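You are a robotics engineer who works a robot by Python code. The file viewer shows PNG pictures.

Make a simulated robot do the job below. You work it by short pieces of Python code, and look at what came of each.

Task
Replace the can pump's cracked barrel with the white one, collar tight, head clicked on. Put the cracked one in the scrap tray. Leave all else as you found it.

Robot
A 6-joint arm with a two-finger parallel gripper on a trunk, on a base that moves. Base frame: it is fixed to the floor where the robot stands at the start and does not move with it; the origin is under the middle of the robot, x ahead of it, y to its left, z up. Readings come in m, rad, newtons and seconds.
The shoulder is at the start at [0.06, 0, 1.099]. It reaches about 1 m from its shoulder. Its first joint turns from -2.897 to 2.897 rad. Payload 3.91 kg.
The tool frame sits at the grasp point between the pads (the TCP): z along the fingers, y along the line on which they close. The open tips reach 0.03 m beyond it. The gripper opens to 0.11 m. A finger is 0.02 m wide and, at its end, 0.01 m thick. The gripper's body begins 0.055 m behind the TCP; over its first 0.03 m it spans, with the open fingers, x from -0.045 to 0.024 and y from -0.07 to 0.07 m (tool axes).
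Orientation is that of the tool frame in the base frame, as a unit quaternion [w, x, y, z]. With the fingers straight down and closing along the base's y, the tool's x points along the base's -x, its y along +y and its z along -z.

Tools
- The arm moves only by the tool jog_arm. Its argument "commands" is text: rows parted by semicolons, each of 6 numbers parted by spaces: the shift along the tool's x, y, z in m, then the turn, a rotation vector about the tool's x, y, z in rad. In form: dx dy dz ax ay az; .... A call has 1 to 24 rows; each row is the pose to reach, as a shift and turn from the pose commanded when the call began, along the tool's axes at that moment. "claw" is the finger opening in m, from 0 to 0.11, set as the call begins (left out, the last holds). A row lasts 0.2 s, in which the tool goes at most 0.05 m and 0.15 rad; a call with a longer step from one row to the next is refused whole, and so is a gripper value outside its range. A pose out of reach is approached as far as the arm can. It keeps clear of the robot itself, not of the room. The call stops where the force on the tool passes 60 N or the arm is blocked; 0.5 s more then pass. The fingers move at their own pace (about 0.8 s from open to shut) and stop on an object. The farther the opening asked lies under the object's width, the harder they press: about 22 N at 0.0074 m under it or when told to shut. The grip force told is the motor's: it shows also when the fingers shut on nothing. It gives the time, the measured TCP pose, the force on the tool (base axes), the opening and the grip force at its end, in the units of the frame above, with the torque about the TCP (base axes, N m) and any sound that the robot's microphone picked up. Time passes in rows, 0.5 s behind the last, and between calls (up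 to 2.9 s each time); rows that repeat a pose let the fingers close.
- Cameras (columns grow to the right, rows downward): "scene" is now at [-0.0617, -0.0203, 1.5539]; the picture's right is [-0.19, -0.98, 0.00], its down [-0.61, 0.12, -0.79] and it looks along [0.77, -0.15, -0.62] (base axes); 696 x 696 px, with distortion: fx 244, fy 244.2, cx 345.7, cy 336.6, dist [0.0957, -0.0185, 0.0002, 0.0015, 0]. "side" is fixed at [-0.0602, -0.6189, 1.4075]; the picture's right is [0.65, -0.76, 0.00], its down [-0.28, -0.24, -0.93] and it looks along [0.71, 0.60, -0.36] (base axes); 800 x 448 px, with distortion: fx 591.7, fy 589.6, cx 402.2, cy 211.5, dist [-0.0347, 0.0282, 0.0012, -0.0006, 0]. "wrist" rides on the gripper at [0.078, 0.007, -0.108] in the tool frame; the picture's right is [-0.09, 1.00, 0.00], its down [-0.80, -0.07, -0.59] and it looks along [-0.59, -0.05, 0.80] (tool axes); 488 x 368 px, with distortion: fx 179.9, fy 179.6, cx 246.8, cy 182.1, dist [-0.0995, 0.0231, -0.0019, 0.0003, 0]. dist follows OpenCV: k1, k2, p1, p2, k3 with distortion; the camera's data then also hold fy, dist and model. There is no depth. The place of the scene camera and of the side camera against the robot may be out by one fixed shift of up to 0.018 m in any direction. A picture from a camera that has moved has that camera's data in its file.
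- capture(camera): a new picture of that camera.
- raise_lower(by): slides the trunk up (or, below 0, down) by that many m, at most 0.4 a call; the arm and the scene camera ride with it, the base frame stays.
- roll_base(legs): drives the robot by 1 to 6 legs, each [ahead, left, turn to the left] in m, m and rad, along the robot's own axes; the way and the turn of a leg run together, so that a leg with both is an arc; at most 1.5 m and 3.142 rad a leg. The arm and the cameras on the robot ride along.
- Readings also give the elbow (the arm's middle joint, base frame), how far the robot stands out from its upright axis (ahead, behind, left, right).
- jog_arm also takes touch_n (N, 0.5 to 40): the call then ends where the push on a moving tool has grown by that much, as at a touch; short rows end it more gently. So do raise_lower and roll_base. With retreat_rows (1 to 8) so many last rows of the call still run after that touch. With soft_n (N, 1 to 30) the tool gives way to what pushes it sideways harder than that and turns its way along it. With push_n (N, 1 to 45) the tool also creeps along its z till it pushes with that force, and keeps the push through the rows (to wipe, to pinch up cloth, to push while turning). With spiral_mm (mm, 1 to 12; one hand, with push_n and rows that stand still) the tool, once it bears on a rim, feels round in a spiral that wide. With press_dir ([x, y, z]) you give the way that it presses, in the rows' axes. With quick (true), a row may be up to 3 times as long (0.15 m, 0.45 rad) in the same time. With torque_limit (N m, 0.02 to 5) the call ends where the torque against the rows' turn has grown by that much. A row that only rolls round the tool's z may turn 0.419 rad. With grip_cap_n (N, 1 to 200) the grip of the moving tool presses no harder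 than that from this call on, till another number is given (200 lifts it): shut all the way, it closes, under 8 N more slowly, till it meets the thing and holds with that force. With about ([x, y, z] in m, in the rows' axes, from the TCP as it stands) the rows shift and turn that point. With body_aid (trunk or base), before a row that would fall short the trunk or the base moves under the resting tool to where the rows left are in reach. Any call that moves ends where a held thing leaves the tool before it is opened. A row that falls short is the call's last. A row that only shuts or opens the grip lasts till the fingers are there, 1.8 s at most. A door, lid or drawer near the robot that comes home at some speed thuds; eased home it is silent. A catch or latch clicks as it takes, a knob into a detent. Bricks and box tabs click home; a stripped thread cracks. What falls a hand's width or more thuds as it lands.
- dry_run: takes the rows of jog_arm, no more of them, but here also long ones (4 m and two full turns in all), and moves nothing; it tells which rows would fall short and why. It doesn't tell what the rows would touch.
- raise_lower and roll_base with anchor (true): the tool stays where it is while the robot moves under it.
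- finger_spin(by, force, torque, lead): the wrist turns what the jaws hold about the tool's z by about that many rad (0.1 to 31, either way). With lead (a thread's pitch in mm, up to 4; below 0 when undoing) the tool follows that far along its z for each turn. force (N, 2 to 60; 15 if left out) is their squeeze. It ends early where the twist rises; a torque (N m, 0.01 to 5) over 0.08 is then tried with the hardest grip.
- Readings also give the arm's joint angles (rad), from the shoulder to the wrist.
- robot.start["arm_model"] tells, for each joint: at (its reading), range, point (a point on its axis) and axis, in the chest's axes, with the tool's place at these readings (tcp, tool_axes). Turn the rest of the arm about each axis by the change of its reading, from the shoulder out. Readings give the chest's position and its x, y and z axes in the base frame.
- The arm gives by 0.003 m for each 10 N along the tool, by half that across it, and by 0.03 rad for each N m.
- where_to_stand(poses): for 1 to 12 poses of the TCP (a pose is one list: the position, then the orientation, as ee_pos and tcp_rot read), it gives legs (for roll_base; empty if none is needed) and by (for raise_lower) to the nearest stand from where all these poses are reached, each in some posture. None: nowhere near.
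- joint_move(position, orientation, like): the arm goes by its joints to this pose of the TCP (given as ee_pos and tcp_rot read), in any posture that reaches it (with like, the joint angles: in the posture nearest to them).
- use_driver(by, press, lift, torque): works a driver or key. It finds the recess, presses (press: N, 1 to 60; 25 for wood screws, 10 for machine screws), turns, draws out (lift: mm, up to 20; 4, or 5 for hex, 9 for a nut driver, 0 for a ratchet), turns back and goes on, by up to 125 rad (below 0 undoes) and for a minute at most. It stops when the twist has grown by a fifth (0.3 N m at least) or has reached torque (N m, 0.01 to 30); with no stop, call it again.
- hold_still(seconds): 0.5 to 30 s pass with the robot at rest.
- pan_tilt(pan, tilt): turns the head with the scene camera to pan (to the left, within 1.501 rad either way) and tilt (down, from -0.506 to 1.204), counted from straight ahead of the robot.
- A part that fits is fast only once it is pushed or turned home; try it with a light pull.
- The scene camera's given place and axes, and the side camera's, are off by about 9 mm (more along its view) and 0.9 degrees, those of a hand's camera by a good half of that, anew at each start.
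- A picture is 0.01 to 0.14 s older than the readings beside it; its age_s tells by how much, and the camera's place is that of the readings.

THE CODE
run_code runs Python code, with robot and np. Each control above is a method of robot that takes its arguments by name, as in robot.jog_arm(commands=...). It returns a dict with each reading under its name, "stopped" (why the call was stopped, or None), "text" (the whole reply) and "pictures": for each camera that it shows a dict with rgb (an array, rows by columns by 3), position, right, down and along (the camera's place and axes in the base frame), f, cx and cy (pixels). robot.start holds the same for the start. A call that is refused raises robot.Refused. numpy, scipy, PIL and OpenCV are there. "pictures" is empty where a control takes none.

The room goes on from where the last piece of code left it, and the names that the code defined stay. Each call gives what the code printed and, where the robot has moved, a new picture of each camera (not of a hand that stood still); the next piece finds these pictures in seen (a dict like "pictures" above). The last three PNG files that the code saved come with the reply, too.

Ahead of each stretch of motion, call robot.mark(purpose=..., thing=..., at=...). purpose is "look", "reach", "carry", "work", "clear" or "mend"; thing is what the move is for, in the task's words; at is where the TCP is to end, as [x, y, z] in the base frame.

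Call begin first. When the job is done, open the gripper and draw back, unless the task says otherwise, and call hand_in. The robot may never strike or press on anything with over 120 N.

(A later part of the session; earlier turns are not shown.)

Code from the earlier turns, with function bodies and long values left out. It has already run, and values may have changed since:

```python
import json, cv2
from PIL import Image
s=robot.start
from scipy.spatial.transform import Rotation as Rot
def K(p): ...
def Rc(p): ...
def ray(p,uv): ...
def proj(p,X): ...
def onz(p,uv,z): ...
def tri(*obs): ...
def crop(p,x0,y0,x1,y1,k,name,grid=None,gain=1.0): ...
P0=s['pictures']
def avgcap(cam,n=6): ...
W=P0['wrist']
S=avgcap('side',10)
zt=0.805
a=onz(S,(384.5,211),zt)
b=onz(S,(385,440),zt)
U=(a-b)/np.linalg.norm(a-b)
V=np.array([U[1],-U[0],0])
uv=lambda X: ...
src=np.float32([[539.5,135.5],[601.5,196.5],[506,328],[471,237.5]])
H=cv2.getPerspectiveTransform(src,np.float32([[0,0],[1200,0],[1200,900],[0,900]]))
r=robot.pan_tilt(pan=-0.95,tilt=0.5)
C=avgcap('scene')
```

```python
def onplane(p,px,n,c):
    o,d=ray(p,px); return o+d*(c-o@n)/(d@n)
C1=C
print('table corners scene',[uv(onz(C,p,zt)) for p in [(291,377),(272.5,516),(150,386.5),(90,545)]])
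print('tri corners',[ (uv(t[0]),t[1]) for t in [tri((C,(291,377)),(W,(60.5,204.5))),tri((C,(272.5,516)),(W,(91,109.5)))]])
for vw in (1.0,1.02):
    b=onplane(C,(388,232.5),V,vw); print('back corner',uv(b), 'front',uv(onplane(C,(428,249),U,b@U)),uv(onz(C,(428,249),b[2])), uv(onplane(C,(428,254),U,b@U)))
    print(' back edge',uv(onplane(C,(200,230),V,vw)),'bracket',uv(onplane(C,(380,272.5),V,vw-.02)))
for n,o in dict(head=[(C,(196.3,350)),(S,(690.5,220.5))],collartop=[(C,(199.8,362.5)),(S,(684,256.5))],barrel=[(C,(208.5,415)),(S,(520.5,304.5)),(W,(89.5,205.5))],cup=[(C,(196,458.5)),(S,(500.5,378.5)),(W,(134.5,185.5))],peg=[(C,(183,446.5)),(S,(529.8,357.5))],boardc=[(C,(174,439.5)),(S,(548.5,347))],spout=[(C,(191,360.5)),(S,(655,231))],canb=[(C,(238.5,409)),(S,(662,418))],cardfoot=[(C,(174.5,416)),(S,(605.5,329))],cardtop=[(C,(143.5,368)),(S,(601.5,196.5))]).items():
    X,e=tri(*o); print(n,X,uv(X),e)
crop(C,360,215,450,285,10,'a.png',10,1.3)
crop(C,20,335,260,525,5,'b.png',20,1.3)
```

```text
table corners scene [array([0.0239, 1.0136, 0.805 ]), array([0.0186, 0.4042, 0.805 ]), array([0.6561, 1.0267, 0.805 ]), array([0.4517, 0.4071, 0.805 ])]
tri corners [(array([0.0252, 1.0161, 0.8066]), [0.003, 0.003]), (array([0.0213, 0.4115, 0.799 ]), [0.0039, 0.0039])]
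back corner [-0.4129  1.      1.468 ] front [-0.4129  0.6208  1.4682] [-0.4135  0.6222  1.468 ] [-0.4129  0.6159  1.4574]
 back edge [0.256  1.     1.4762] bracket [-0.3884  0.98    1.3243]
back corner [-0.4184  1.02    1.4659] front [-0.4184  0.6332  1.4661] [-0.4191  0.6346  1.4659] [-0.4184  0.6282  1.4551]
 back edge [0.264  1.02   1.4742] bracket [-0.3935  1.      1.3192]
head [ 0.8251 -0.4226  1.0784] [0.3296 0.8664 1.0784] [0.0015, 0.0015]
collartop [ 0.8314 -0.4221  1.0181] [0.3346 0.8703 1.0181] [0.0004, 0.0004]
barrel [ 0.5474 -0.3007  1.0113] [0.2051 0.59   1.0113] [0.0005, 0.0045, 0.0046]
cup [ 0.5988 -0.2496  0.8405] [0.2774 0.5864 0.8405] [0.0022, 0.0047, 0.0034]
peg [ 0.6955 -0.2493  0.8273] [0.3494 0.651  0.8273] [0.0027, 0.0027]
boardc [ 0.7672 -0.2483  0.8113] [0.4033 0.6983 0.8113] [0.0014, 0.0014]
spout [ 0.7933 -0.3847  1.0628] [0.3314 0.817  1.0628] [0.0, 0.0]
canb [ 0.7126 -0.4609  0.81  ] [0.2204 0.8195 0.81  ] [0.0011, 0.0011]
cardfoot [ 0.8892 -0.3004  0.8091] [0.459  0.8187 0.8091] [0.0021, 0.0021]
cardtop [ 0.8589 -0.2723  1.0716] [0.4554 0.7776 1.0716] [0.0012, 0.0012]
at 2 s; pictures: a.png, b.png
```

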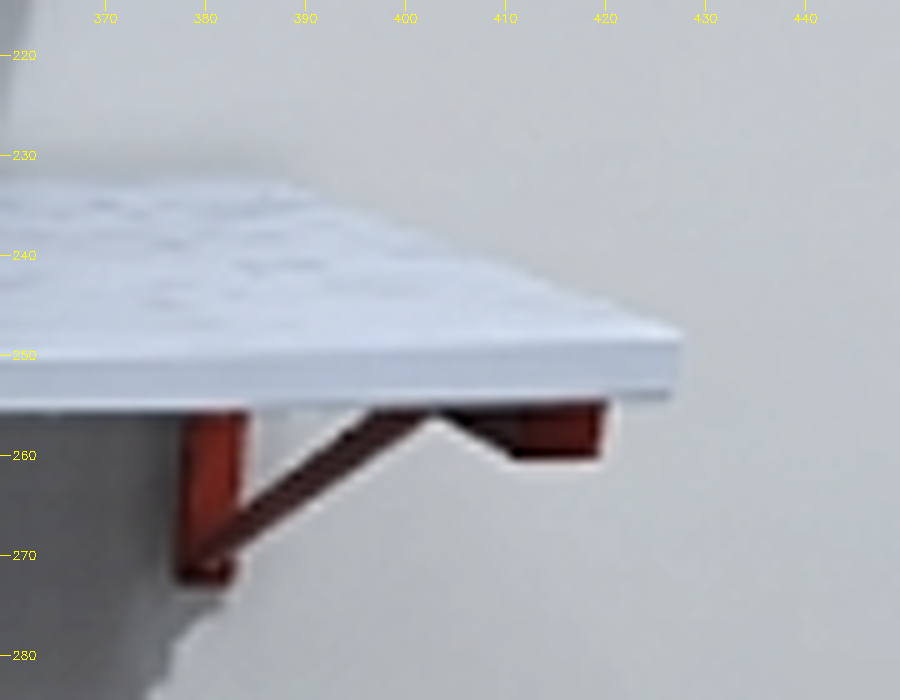

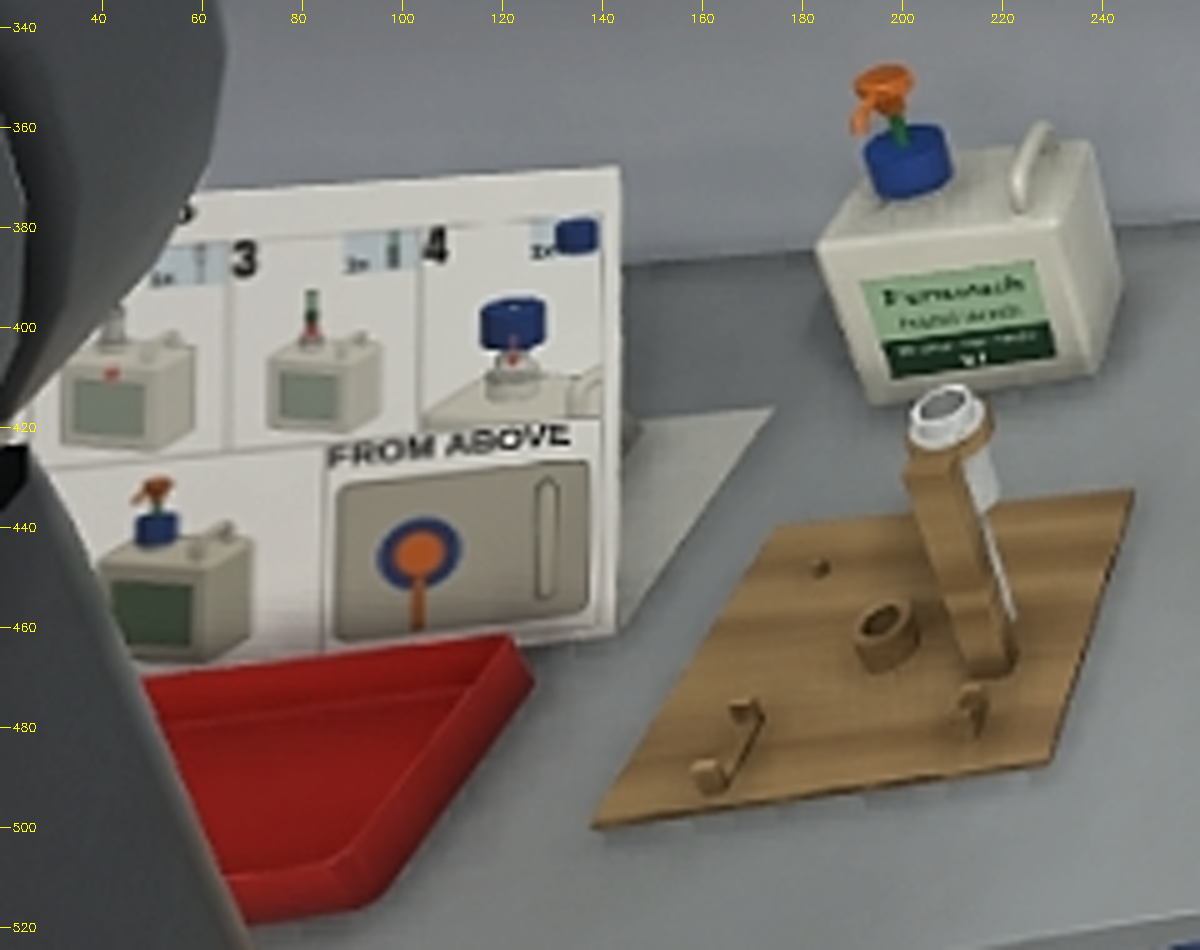

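```python
from scipy.optimize import least_squares
from scipy.spatial.transform import Slerp
Z=np.array([0,0,1.])
def T(u,v,z): return u*U+v*V+z*Z
AM=s['arm_model']
def fk(q):
    R=np.eye(3);t=np.zeros(3);pts=[]
    for i in range(7):
        p=np.array(AM['point'][i]);a=np.array(AM['axis'][i]);pts.append(R@p+t)
        if not a.any(): continue
        Ri=Rot.from_rotvec(a/np.linalg.norm(a)*(q[i]-AM['at'][i])).as_matrix()
        t=R@(p-Ri@p)+t;R=R@Ri
    return R@np.array(AM['tcp'])+t,R@np.array(AM['tool_axes']).T,pts
def ik(p,R,chest,q0):
    idx=[0,1,3,4,5,6]
    def f(x):
        q=np.zeros(7);q[idx]=x;a,b,_=fk(q);return np.r_[a+chest-p,0.3*Rot.from_matrix(b@R.T).as_rotvec()]
    o=least_squares(f,np.array(q0)[idx]);q=np.zeros(7);q[idx]=o.x;return q,np.abs(o.fun).max()
def ori(yaw=0,lean=0):
    # yaw (deg, ccw from above) ; lean (deg): hand body leans toward the camera side (tool +x)
    R0=np.array([-V,U,-Z]).T
    return Rot.from_rotvec(Z*np.radians(yaw)).as_matrix()@R0@Rot.from_rotvec([0,-np.radians(lean),0]).as_matrix()
def q2R(q): return Rot.from_quat([q[1],q[2],q[3],q[0]]).as_matrix()
def R2q(R): x=Rot.from_matrix(R).as_quat(); return [float(x[3]),float(x[0]),float(x[1]),float(x[2])]
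print(uv(ori(0,45)[:,2]))
chest=T(0.29,0.16,1.0); print(chest)
q0=[0.837,0.6,0,1.0,0,1.4,0]
for n,p,R in [('head up',T(.333,.868,1.14),ori()),('collar',T(.333,.868,1.01),ori()),('peg',T(.35,.65,.86),ori()),('barrel up',T(.333,.86,1.21),ori(0,45)),('white',T(.205,.58,1.02),ori(0,45)),('white up',T(.205,.58,1.21),ori(0,45)),('cup',T(.28,.586,.9),ori(90,20)),('tray',T(.55,.545,.85),ori(90,0))]:
    q,e=ik(p,R,chest,q0);_,_,pts=fk(q);print(n,q.round(2),round(e,4),'elbow',uv(pts[3]+chest),'wrist',uv(pts[5]+chest))
```

```text
[ 0.      0.7071 -0.7071]
[0.3225 0.0754 1.    ]
head up [ 0.74  0.89  0.    0.45 -0.    1.81  0.1 ] 0.0 elbow [0.3631 0.5017 1.3099] wrist [0.333 0.868 1.345]
collar [ 0.74  0.92  0.    0.75 -0.    1.47  0.1 ] 0.0 elbow [0.364  0.5103 1.3012] wrist [0.333 0.868 1.215]
peg [ 0.66  0.69  0.    1.7  -0.    0.75  0.18] 0.0 elbow [0.3766 0.4333 1.3628] wrist [0.35  0.65  1.065]
barrel up [ 0.71  0.47  0.    1.12 -0.13  0.77  0.18] 0.0 elbow [0.3528 0.351  1.4057] wrist [0.333 0.715 1.355]
white [ 1.16  0.13  0.    1.99  0.73  0.34 -0.93] 0.0 elbow [0.3325 0.2058 1.433 ] wrist [0.205  0.435  1.1649]
white up [ 1.1  -0.12  0.    1.69  0.26  0.82 -0.37] 0.0 elbow [0.3605 0.1043 1.4214] wrist [0.205  0.435  1.3549]
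cup [ 1.    0.56  0.    1.75  0.43  0.94 -2.01] 0.0 elbow [0.3036 0.3834 1.3914] wrist [0.2098 0.5859 1.0926]
tray [ 0.12  0.66  0.    1.83 -0.    0.65 -0.85] 0.0 elbow [0.4809 0.3679 1.3715] wrist [0.5499 0.545  1.055 ]
at 2 s; pictures: none, as the robot has not moved
```

```python
last=r
def show(r):
    global last; last=r
    R=q2R(r['tcp_rot'])
    print('t',r['clock'],'stop',r['stopped'],'| uvz',uv(np.array(r['ee_pos'])),'x',uv(R[:,0]).round(3),'z',uv(R[:,2]).round(3),'| F',uv(np.array(r['ft_force'])).round(1),'M',uv(np.array(r['moment'])).round(2),'| open',r['opening'],r['gripper_force'],'| q',r['joint angles'],'chest z',r['chest position'][2])
    std=('clock','ee_pos','tcp_rot','ft_force','moment','opening','gripper_force','joint angles','elbow','trunk travel','robot x','stands out','chest','head pan')
    for l in r['text'].split('\n'):
        if not l.startswith(std): print('   >',l)
b=T(0.29,0.168,0)
robot.mark(purpose='reach',thing='pump head',at=list(T(.333,.868,1.13)))
r=robot.roll_base(legs=[[float(b[0]+0.0006),float(b[1]-0.0034-0.0013),0]]);show(r);print(r['robot x, y, heading'],r['chest position'])
r=robot.raise_lower(by=-0.08);show(r)
```

```text
t 3.8 stop None | uvz [0.6572 0.1794 1.2917] x [-0.743 -0.67  -0.   ] z [-0.001  0.001 -1.   ] | F [-0.2  0.1 -0.4] M [-0.01  0.01 -0.04] | open 0.1099 0.0 | q [-1.025, 0.023, 0.0, 1.503, 0.0, 1.616, 1.023] chest z 1.0987
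[0.3291, 0.0651, 0.003] [0.3254, 0.0648, 1.0987]
t 5.3 stop None | uvz [0.6582 0.1822 1.2119] x [-0.743 -0.67  -0.   ] z [-0.001  0.001 -1.   ] | F [ 0.1 -0.2  0. ] M [ 0.01  0.01 -0.02] | open 0.1099 0.0 | q [-1.025, 0.023, 0.0, 1.504, 0.0, 1.616, 1.023] chest z 1.0208
at 5 s; pictures: scene, wrist, side
```

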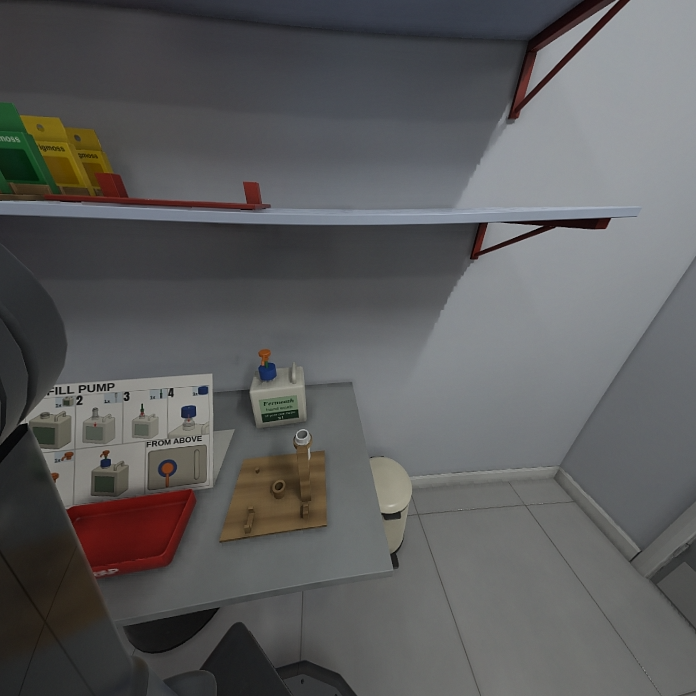

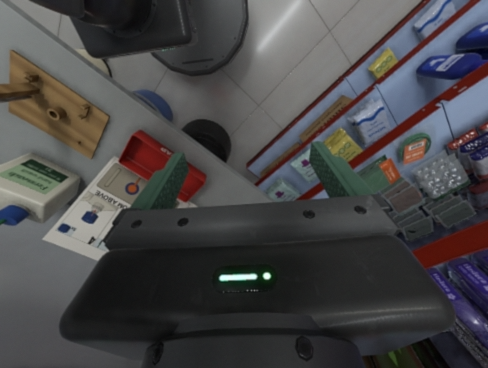

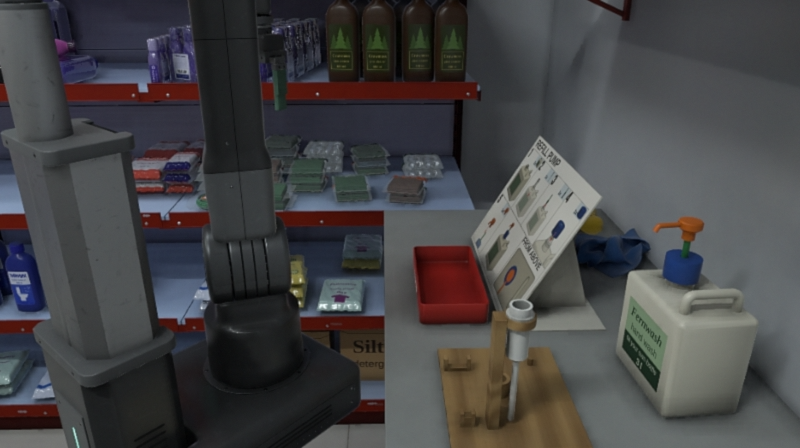

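```python
C2=avgcap('scene');W2=avgcap('wrist')
X,e=tri((C1,(427.5,254)),(C2,(638,216)));print('shelf corner low',uv(X),e)
X,e=tri((C1,(380,272.5)),(C2,(473.5,259)));print('bracket',uv(X),e)
for v_ in (0.62,0.65):
    print(uv(onplane(C2,(250,223.5),V,v_)),uv(onplane(C1,(150,255),V,v_)))
crop(C2,200,335,360,555,5,'a.png',20,1.3)
crop(C2,20,365,230,585,5,'b.png',20,1.3)
crop(C2,200,170,330,240,8,'c.png',10,1.3)
```

```text
shelf corner low [-0.4156  0.6243  1.4551] [0.0008, 0.0008]
bracket [-0.3998  1.0236  1.3115] [0.0017, 0.0017]
[0.2479 0.62   1.4606] [0.2186 0.62   1.4616]
[0.2547 0.65   1.4584] [0.2359 0.65   1.4562]
at 5 s; pictures: a.png, b.png, c.png
```

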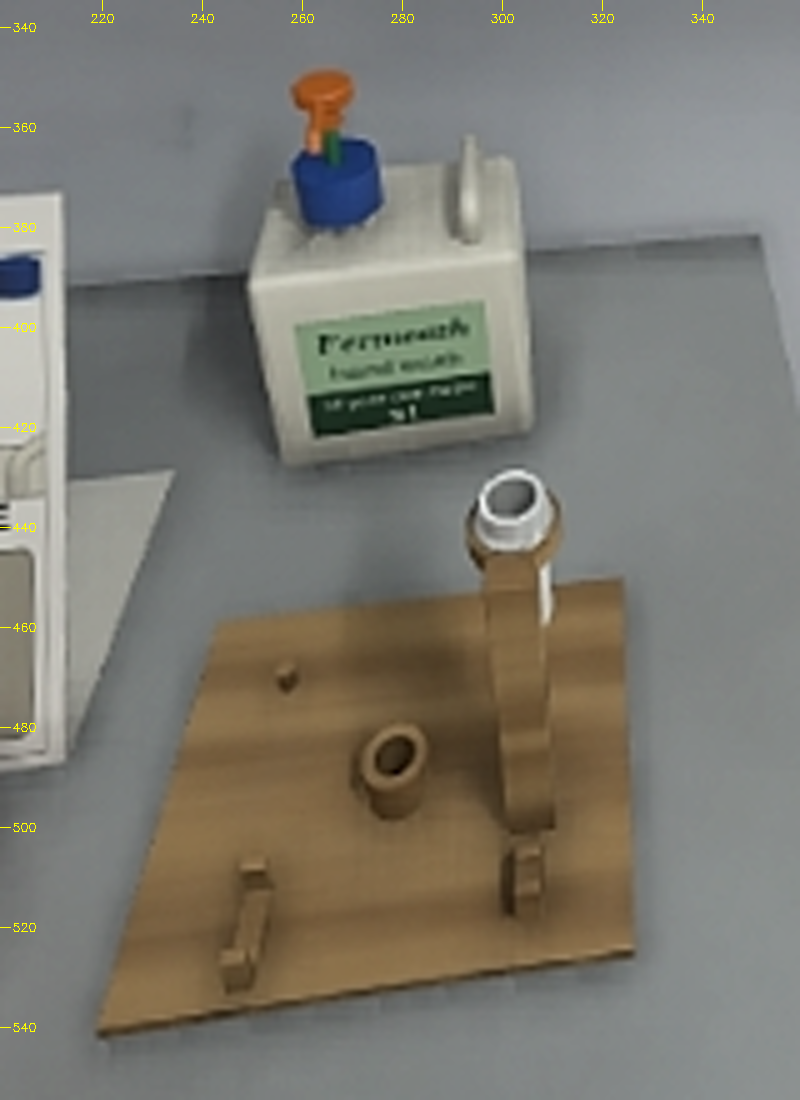

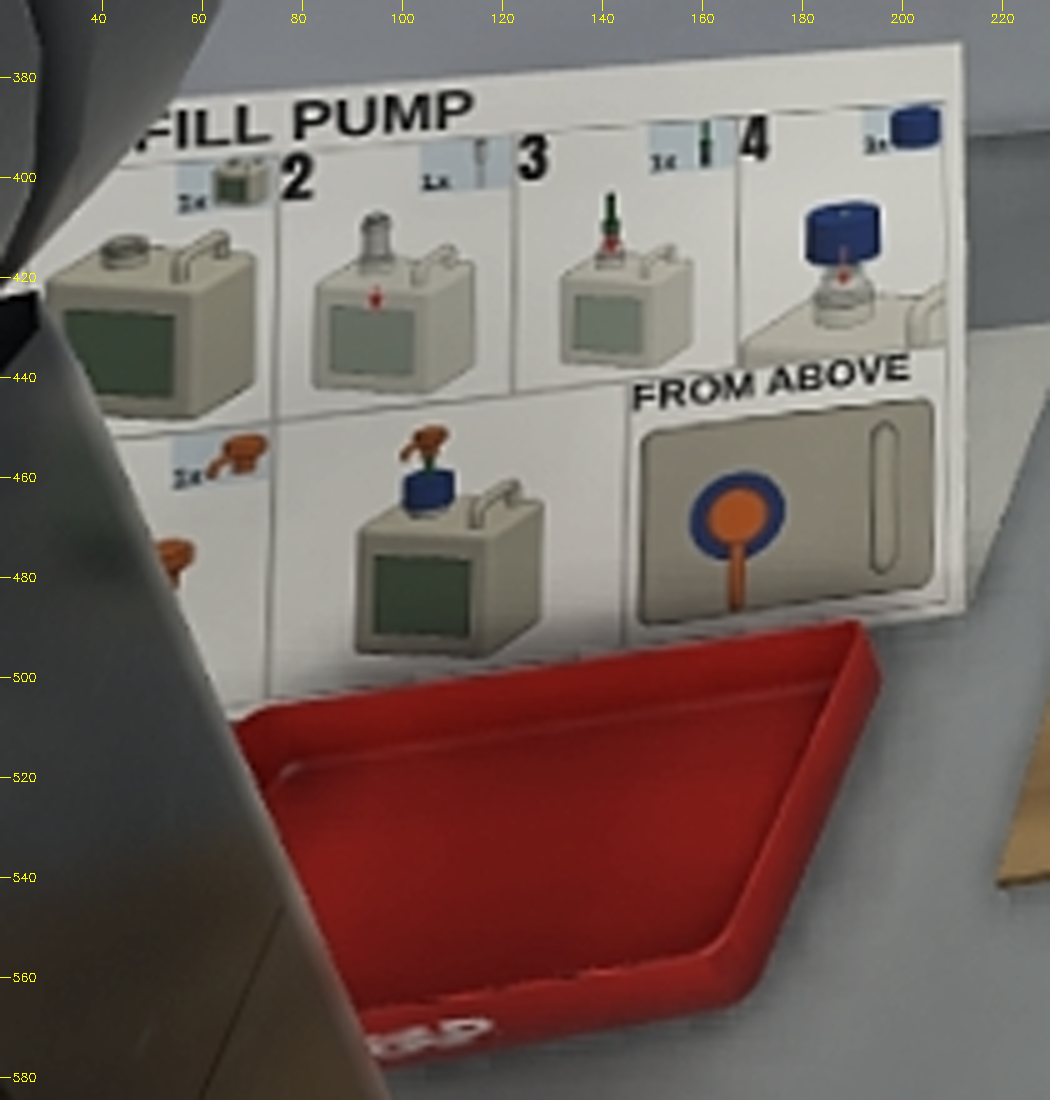

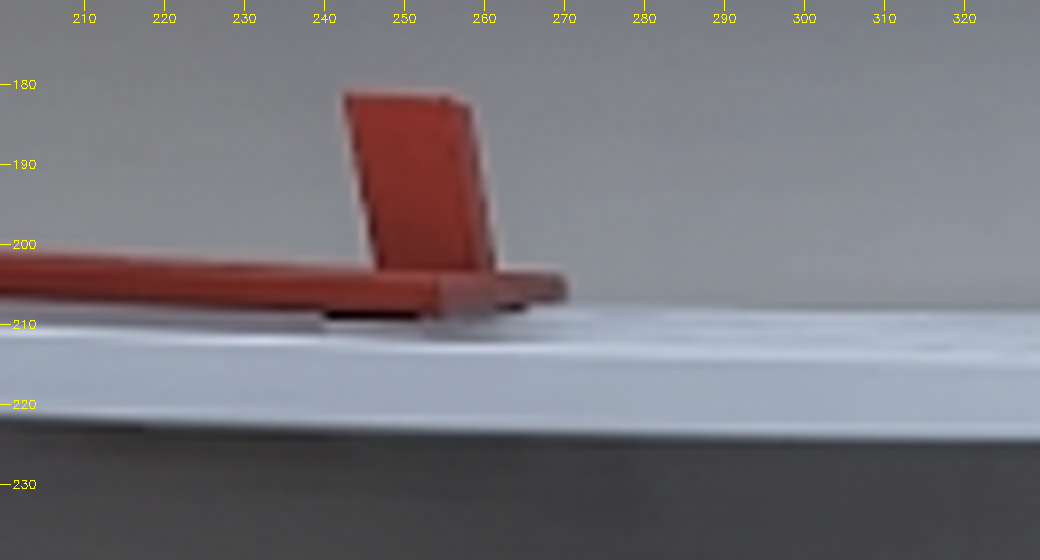

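```python
from scipy.interpolate import CubicSpline, PchipInterpolator
cmd=[np.array(last['ee_pos']),q2R(last['tcp_rot'])]
def sync(): cmd[0]=np.array(last['ee_pos']);cmd[1]=q2R(last['tcp_rot'])
def rows_txt(poses):
    out=[]
    for p,R in poses:
        d=cmd[1].T@(p-cmd[0]);a=Rot.from_matrix(cmd[1].T@R).as_rotvec()
        out.append(' '.join('%.5f'%x for x in np.r_[d,a]))
    return '; '.join(out)
def plan(wps,step=0.04,astep=0.13,blend=0.03,nmin=2):
    # polyline through waypoints with rounded corners and eased ends
    P=[cmd[0]]+[np.array(w[0]) for w in wps];Rs=[cmd[1]]+[w[1] for w in wps]
    L=[max(np.linalg.norm(P[i+1]-P[i])/step,Rot.from_matrix(Rs[i].T@Rs[i+1]).magnitude()/astep,1e-3) for i in range(len(wps))]
    sK=np.r_[0,np.cumsum(L)];sl=Slerp(sK,Rot.from_matrix(np.array(Rs)));P=np.array(P);tot=sK[-1]
    def at(x):
        w=min(blend/step,x,tot-x);xs=np.clip(x+np.linspace(-w,w,15),0,tot)
        return np.array([np.interp(xs,sK,P[:,k]).mean() for k in range(3)]),sl(xs).mean().as_matrix()
    n=nmin
    while True:
        w=np.array([min(1,(i+.8)/2.2,(n-i-.3)/2.5) for i in range(n)])
        if tot/w.sum()<=1: break
        n+=1
    xs=np.cumsum(w)/w.sum()*tot
    return [at(min(x,tot)) for x in xs[:-1]]+[(P[-1],Rs[-1])]
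def run(poses,**kw):
    assert len(poses)<=24,len(poses)
    r=robot.jog_arm(commands=rows_txt(poses),**kw);show(r)
    if r['stopped'] or 'push_n' in kw or 'soft_n' in kw: sync()
    else:
        cmd[0],cmd[1]=poses[-1][0].copy(),poses[-1][1].copy()
        e=np.array(r['ee_pos'])-cmd[0];ea=Rot.from_matrix(q2R(r['tcp_rot'])@cmd[1].T).as_rotvec()
        print('   err mm',(uv(e)*1000).round(1),'rad',uv(ea).round(4))
        if np.linalg.norm(e)>0.008: print('   resync');sync()
    return r
def go(wps,step=0.04,astep=0.13,blend=0.03,nmin=2,**kw): return run(plan(wps,step,astep,blend,nmin),**kw)
def check(poses):
    q=last['joint angles'];ch=np.array(last['chest position'])
    for p,R in poses:
        q,e=ik(p,R,ch,q);_,_,pts=fk(q);print(uv(p).round(3),q.round(2),round(e,3),'el',uv(pts[3]+ch).round(3),'wr',uv(pts[5]+ch).round(3))
    print(robot.dry_run(commands=rows_txt(poses))['text'])
def mark(purpose,thing,p): robot.mark(purpose=purpose,thing=thing,at=[float(x) for x in p])
ps=plan([(T(.635,.35,1.19),ori(35)),(T(.53,.48,1.165),ori(19)),(T(.37,.545,1.145),ori(0))],blend=0.08)
check(ps)
mark('reach','pump head',T(.333,.868,1.13))
r=run(ps,claw=0.07)
```

```text
[0.656 0.196 1.21 ] [-0.98  0.02  0.    1.52 -0.    1.61  1.  ] 0.0 el [0.29  0.223 1.452] wr [0.657 0.196 1.415]
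[0.652 0.228 1.206] [-0.89  0.01  0.    1.54 -0.    1.6   0.95] 0.0 el [0.285 0.219 1.451] wr [0.652 0.227 1.411]
[0.647 0.266 1.201] [-0.77  0.01  0.    1.55 -0.    1.58  0.88] 0.0 el [0.284 0.214 1.451] wr [0.647 0.266 1.406]
[0.639 0.303 1.196] [-0.65  0.01  0.    1.56 -0.    1.57  0.82] 0.0 el [0.286 0.208 1.452] wr [0.639 0.303 1.401]
[0.627 0.339 1.191] [-0.53  0.02  0.    1.57 -0.    1.55  0.76] 0.0 el [0.288 0.204 1.452] wr [0.627 0.339 1.396]
[0.611 0.373 1.185] [-0.42  0.02  0.    1.58 -0.    1.54  0.7 ] 0.0 el [0.291 0.199 1.452] wr [0.611 0.373 1.39 ]
[0.591 0.404 1.18 ] [-0.3   0.02  0.    1.6  -0.    1.52  0.64] 0.0 el [0.294 0.195 1.452] wr [0.591 0.404 1.385]
[0.566 0.434 1.174] [-0.18  0.03  0.    1.61 -0.    1.51  0.59] 0.0 el [0.297 0.192 1.452] wr [0.566 0.434 1.379]
[0.539 0.46  1.168] [-0.06  0.03  0.    1.62 -0.    1.49  0.54] 0.0 el [0.301 0.189 1.452] wr [0.539 0.46  1.373]
[0.509 0.482 1.163] [ 0.05  0.03  0.    1.64 -0.    1.48  0.49] 0.0 el [0.305 0.186 1.452] wr [0.509 0.482 1.368]
[0.476 0.501 1.158] [ 0.17  0.03  0.    1.65 -0.    1.46  0.45] 0.0 el [0.308 0.184 1.452] wr [0.476 0.501 1.363]
[0.441 0.516 1.154] [ 0.29  0.04  0.    1.66 -0.    1.45  0.4 ] 0.0 el [0.313 0.183 1.453] wr [0.44  0.516 1.359]
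[0.405 0.531 1.149] [ 0.41  0.05  0.    1.66 -0.    1.43  0.36] 0.0 el [0.319 0.186 1.453] wr [0.404 0.531 1.354]
[0.38  0.541 1.146] [ 0.49  0.06  0.    1.65 -0.    1.42  0.33] 0.0 el [0.323 0.191 1.453] wr [0.38  0.541 1.351]
[0.37  0.545 1.145] [ 0.52  0.07  0.    1.65 -0.    1.42  0.31] 0.0 el [0.325 0.193 1.453] wr [0.37  0.545 1.35 ]
every row is in reach
t 8.9 stop None | uvz [0.3681 0.5441 1.1419] x [-0.003 -1.     0.004] z [ 0.005 -0.004 -1.   ] | F [-0.1  0.  -0.3] M [ 0.02 -0.02  0.  ] | open 0.0699 0.1 | q [0.529, 0.068, 0.0, 1.651, 0.005, 1.422, 0.302] chest z 1.0193
   > joints allow a turn about the tool's z of: [2.618, -3.316]
   err mm [-1.9 -0.9 -3.1] rad [0.0043 0.0047 0.0026]
at 9 s; pictures: scene, wrist, side
```

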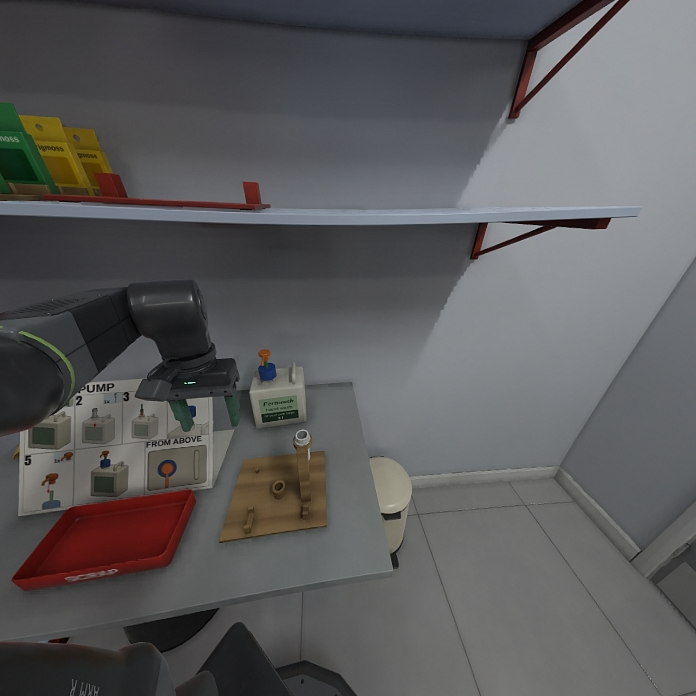

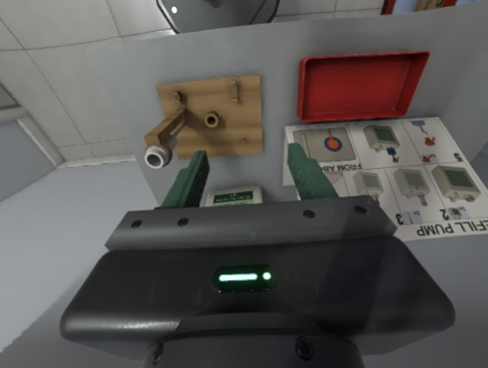

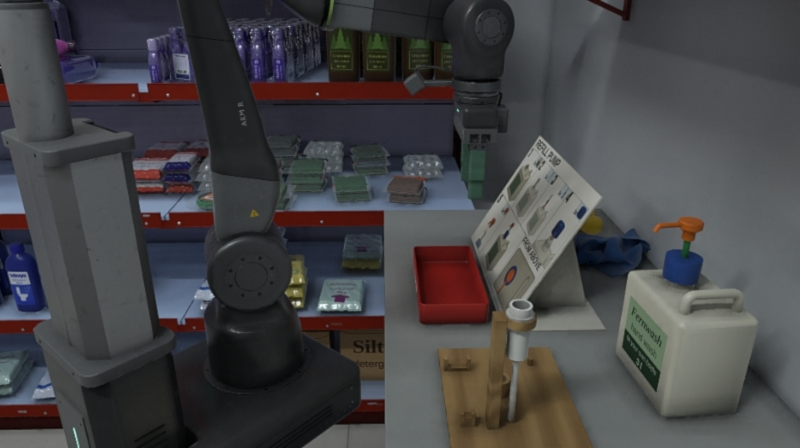

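```python
log={}
def snap(name,n=4):
    log[name]=dict(r=last,side=avgcap('side',n),scene=avgcap('scene',n),wrist=avgcap('wrist',n));return log[name]
A=snap('A')
def toolpts(r,pts): return np.array(r['ee_pos'])+np.array(pts)@q2R(r['tcp_rot']).T
def over(p,X,box,k,name,gain=1.3,grid=10,rad=2):
    crop(p,*box,k,name,grid,gain);im=np.array(Image.open(name))
    for a in proj(p,X):
        cv2.circle(im,(int(round((a[0]-box[0]+.5)*k-.5)),int(round((a[1]-box[1]+.5)*k-.5))),rad,(255,0,255),-1)
    Image.fromarray(im).save(name)
tp=toolpts(last,[[x,y,0.03] for x in(-.01,.01) for y in(-.045,-.035,.035,.045)]+[[0,0,0],[0,0,-.205],[0,0,-.255],[.078,.007,-.108]])
over(A['side'],tp,(395,0,535,215),5,'a.png',1.8,20)
over(A['scene'],tp,(120,270,270,440),6,'b.png',1.6,20)
print(proj(A['side'],tp),proj(A['scene'],tp))
print('wrist top',uv(onplane(A['scene'],(160,281),V,0.555)))
crop(A['wrist'],135,60,325,215,6,'c.png',20,1.2)
w=A['wrist'];R=q2R(last['tcp_rot']);print(R.T@(w['position']-np.array(last['ee_pos'])),R.T@Rc(w))
```

```text
[[481.3143 203.783 ]
 [480.2317 201.3097]
 [473.2667 185.4049]
 [472.3514 183.3159]
 [467.3064 203.8755]
 [466.3759 201.3989]
 [460.3903 185.4746]
 [459.6038 183.3832]
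 [470.8868 174.0002]
 [477.7892  29.9006]
 [479.6238  -9.205 ]
 [418.7642 100.2303]] [[235.4289 419.6595]
 [229.9951 420.2278]
 [190.6053 424.4474]
 [184.7731 425.0841]
 [232.3226 427.8768]
 [226.6611 428.5006]
 [185.5642 433.1403]
 [179.4714 433.8412]
 [204.5961 414.8286]
 [166.9237 312.2967]
 [153.3636 277.9394]
 [154.8958 400.7688]]
wrist top [0.3662 0.555  1.39  ]
[ 0.0784  0.0049 -0.1088] [[-0.0867 -0.8004 -0.5931]
 [ 0.9962 -0.07   -0.0511]
 [-0.0006 -0.5953  0.8035]]
at 9 s; pictures: a.png, b.png, c.png
```

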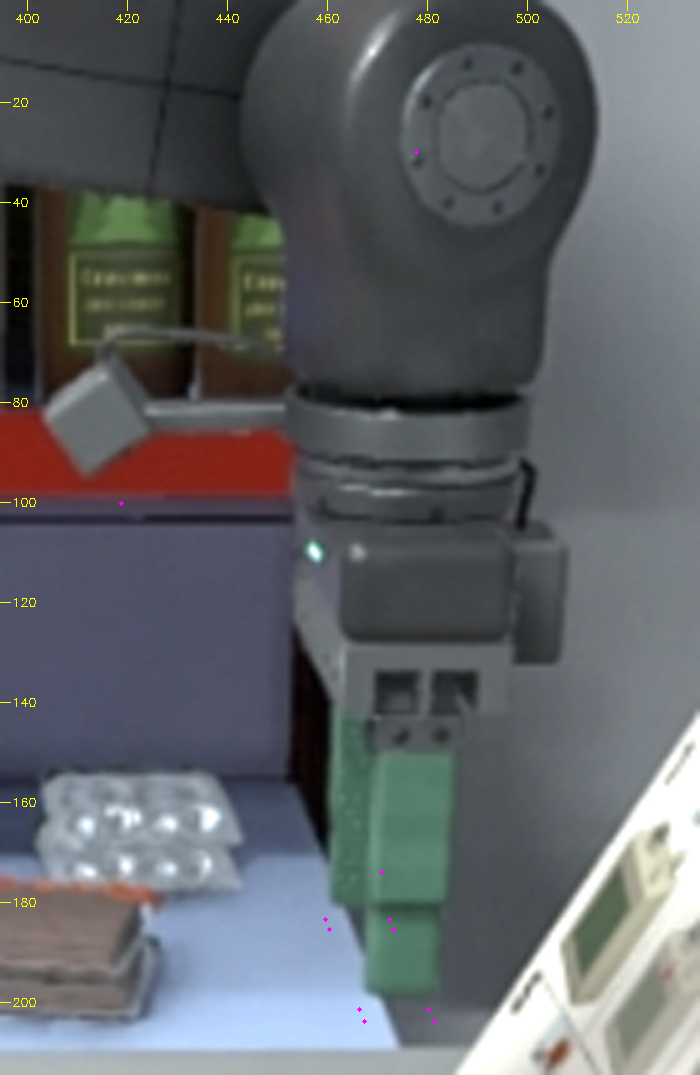

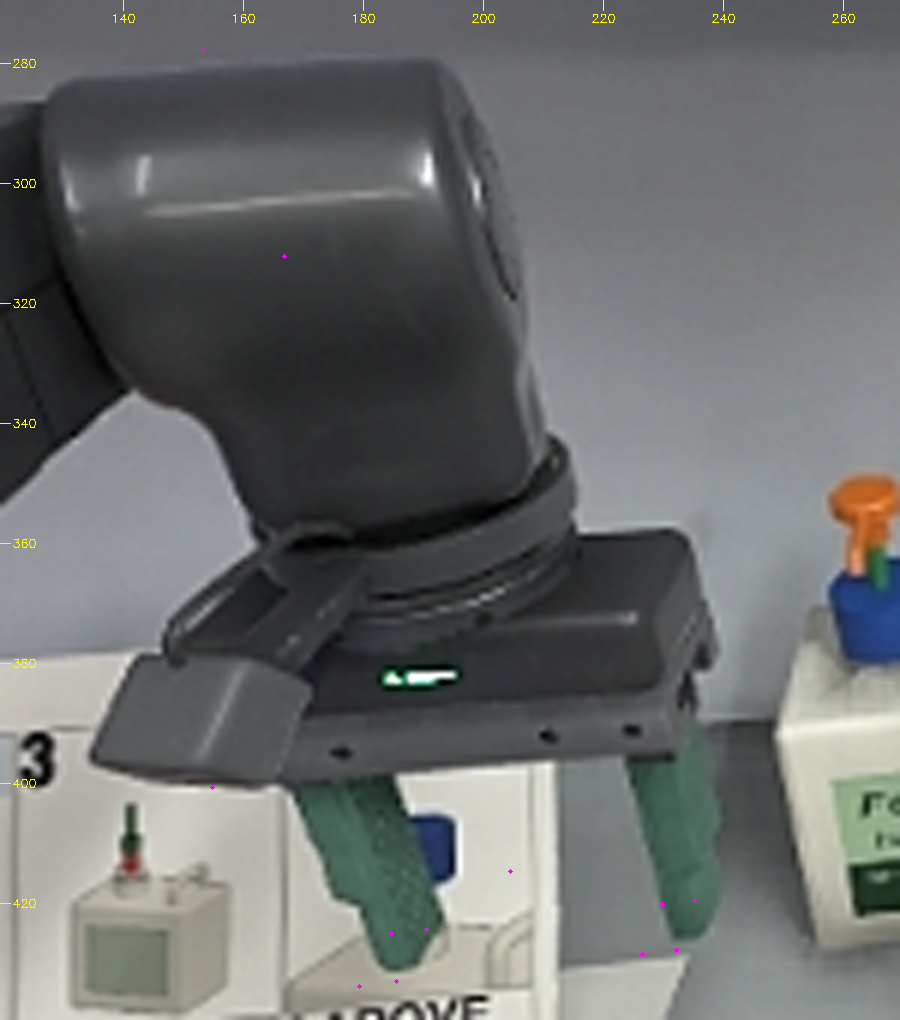

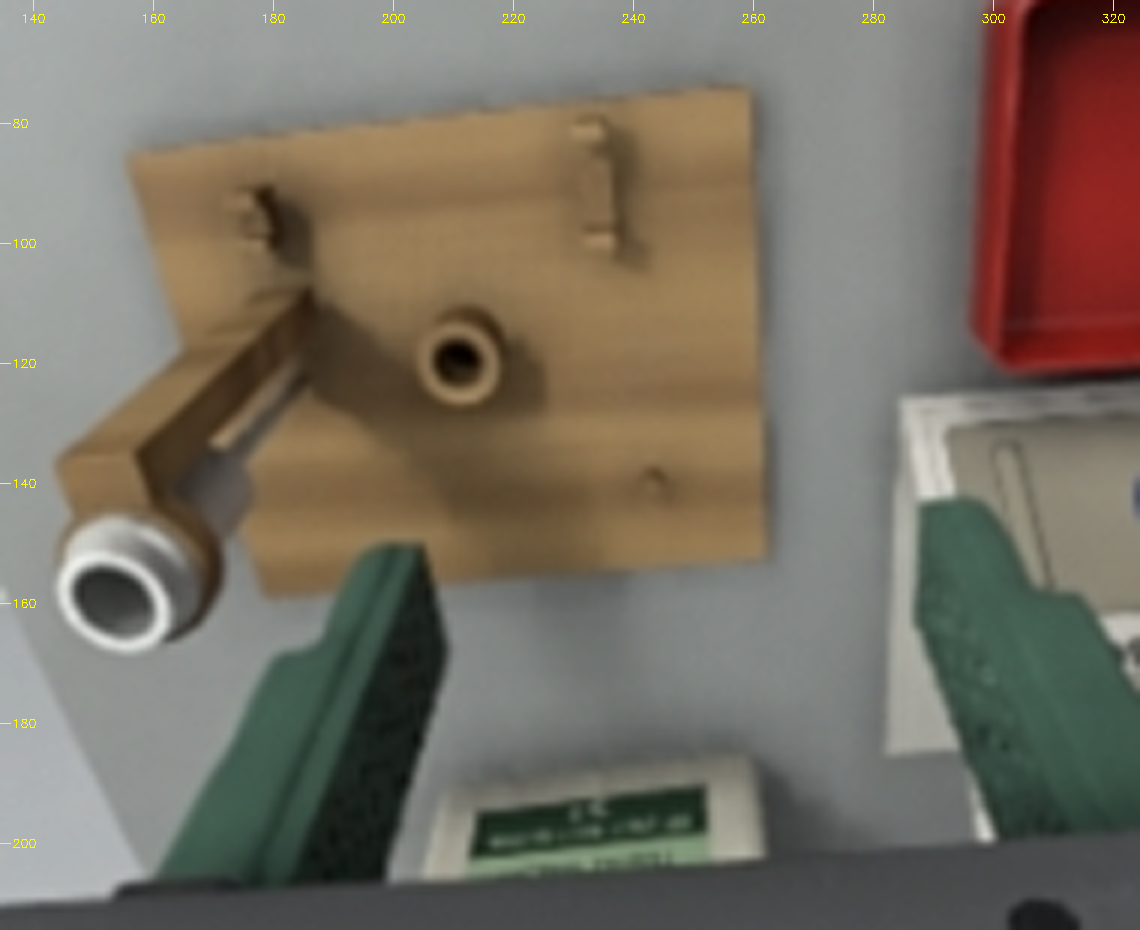

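```python
sync()
mark('reach','pump head',T(.333,.866,1.085))
r=go([(T(.336,.82,1.135),ori(0)),(T(.333,.866,1.118),ori(0))],claw=0.055)
B=snap('B')
def tips(r,z=0.03):
    h=r['opening']/2
    return toolpts(r,[[x,y,z] for x in(-.01,.01) for y in(-h-.01,-h,h,h+.01)]+[[0,0,0],[0,0,0.03],[0,0,0.05],[0,0,0.1]])
over(B['side'],tips(last),(640,150,750,300),7,'a.png',1.6,10)
over(B['wrist'],tips(last),(185,80,305,200),8,'b.png',1.2,10)
over(B['scene'],tips(last),(230,310,310,400),10,'c.png',1.3,10)
```

```text
t 12.2 stop None | uvz [0.3329 0.8661 1.1213] x [ 0.004 -1.     0.   ] z [-0.004 -0.    -1.   ] | F [ 0.7 -0.3  0.2] M [0.   0.01 0.02] | open 0.055 0.1 | q [0.73, 0.838, 0.0, 0.641, -0.003, 1.662, 0.11] chest z 1.0192
   > joints allow a turn about the tool's z of: [2.793, -2.967]
   err mm [-0.1  0.1  3.3] rad [ 0.0002 -0.0045 -0.0037]
at 12 s; pictures: scene, wrist, side, a.png, b.png, c.png
```

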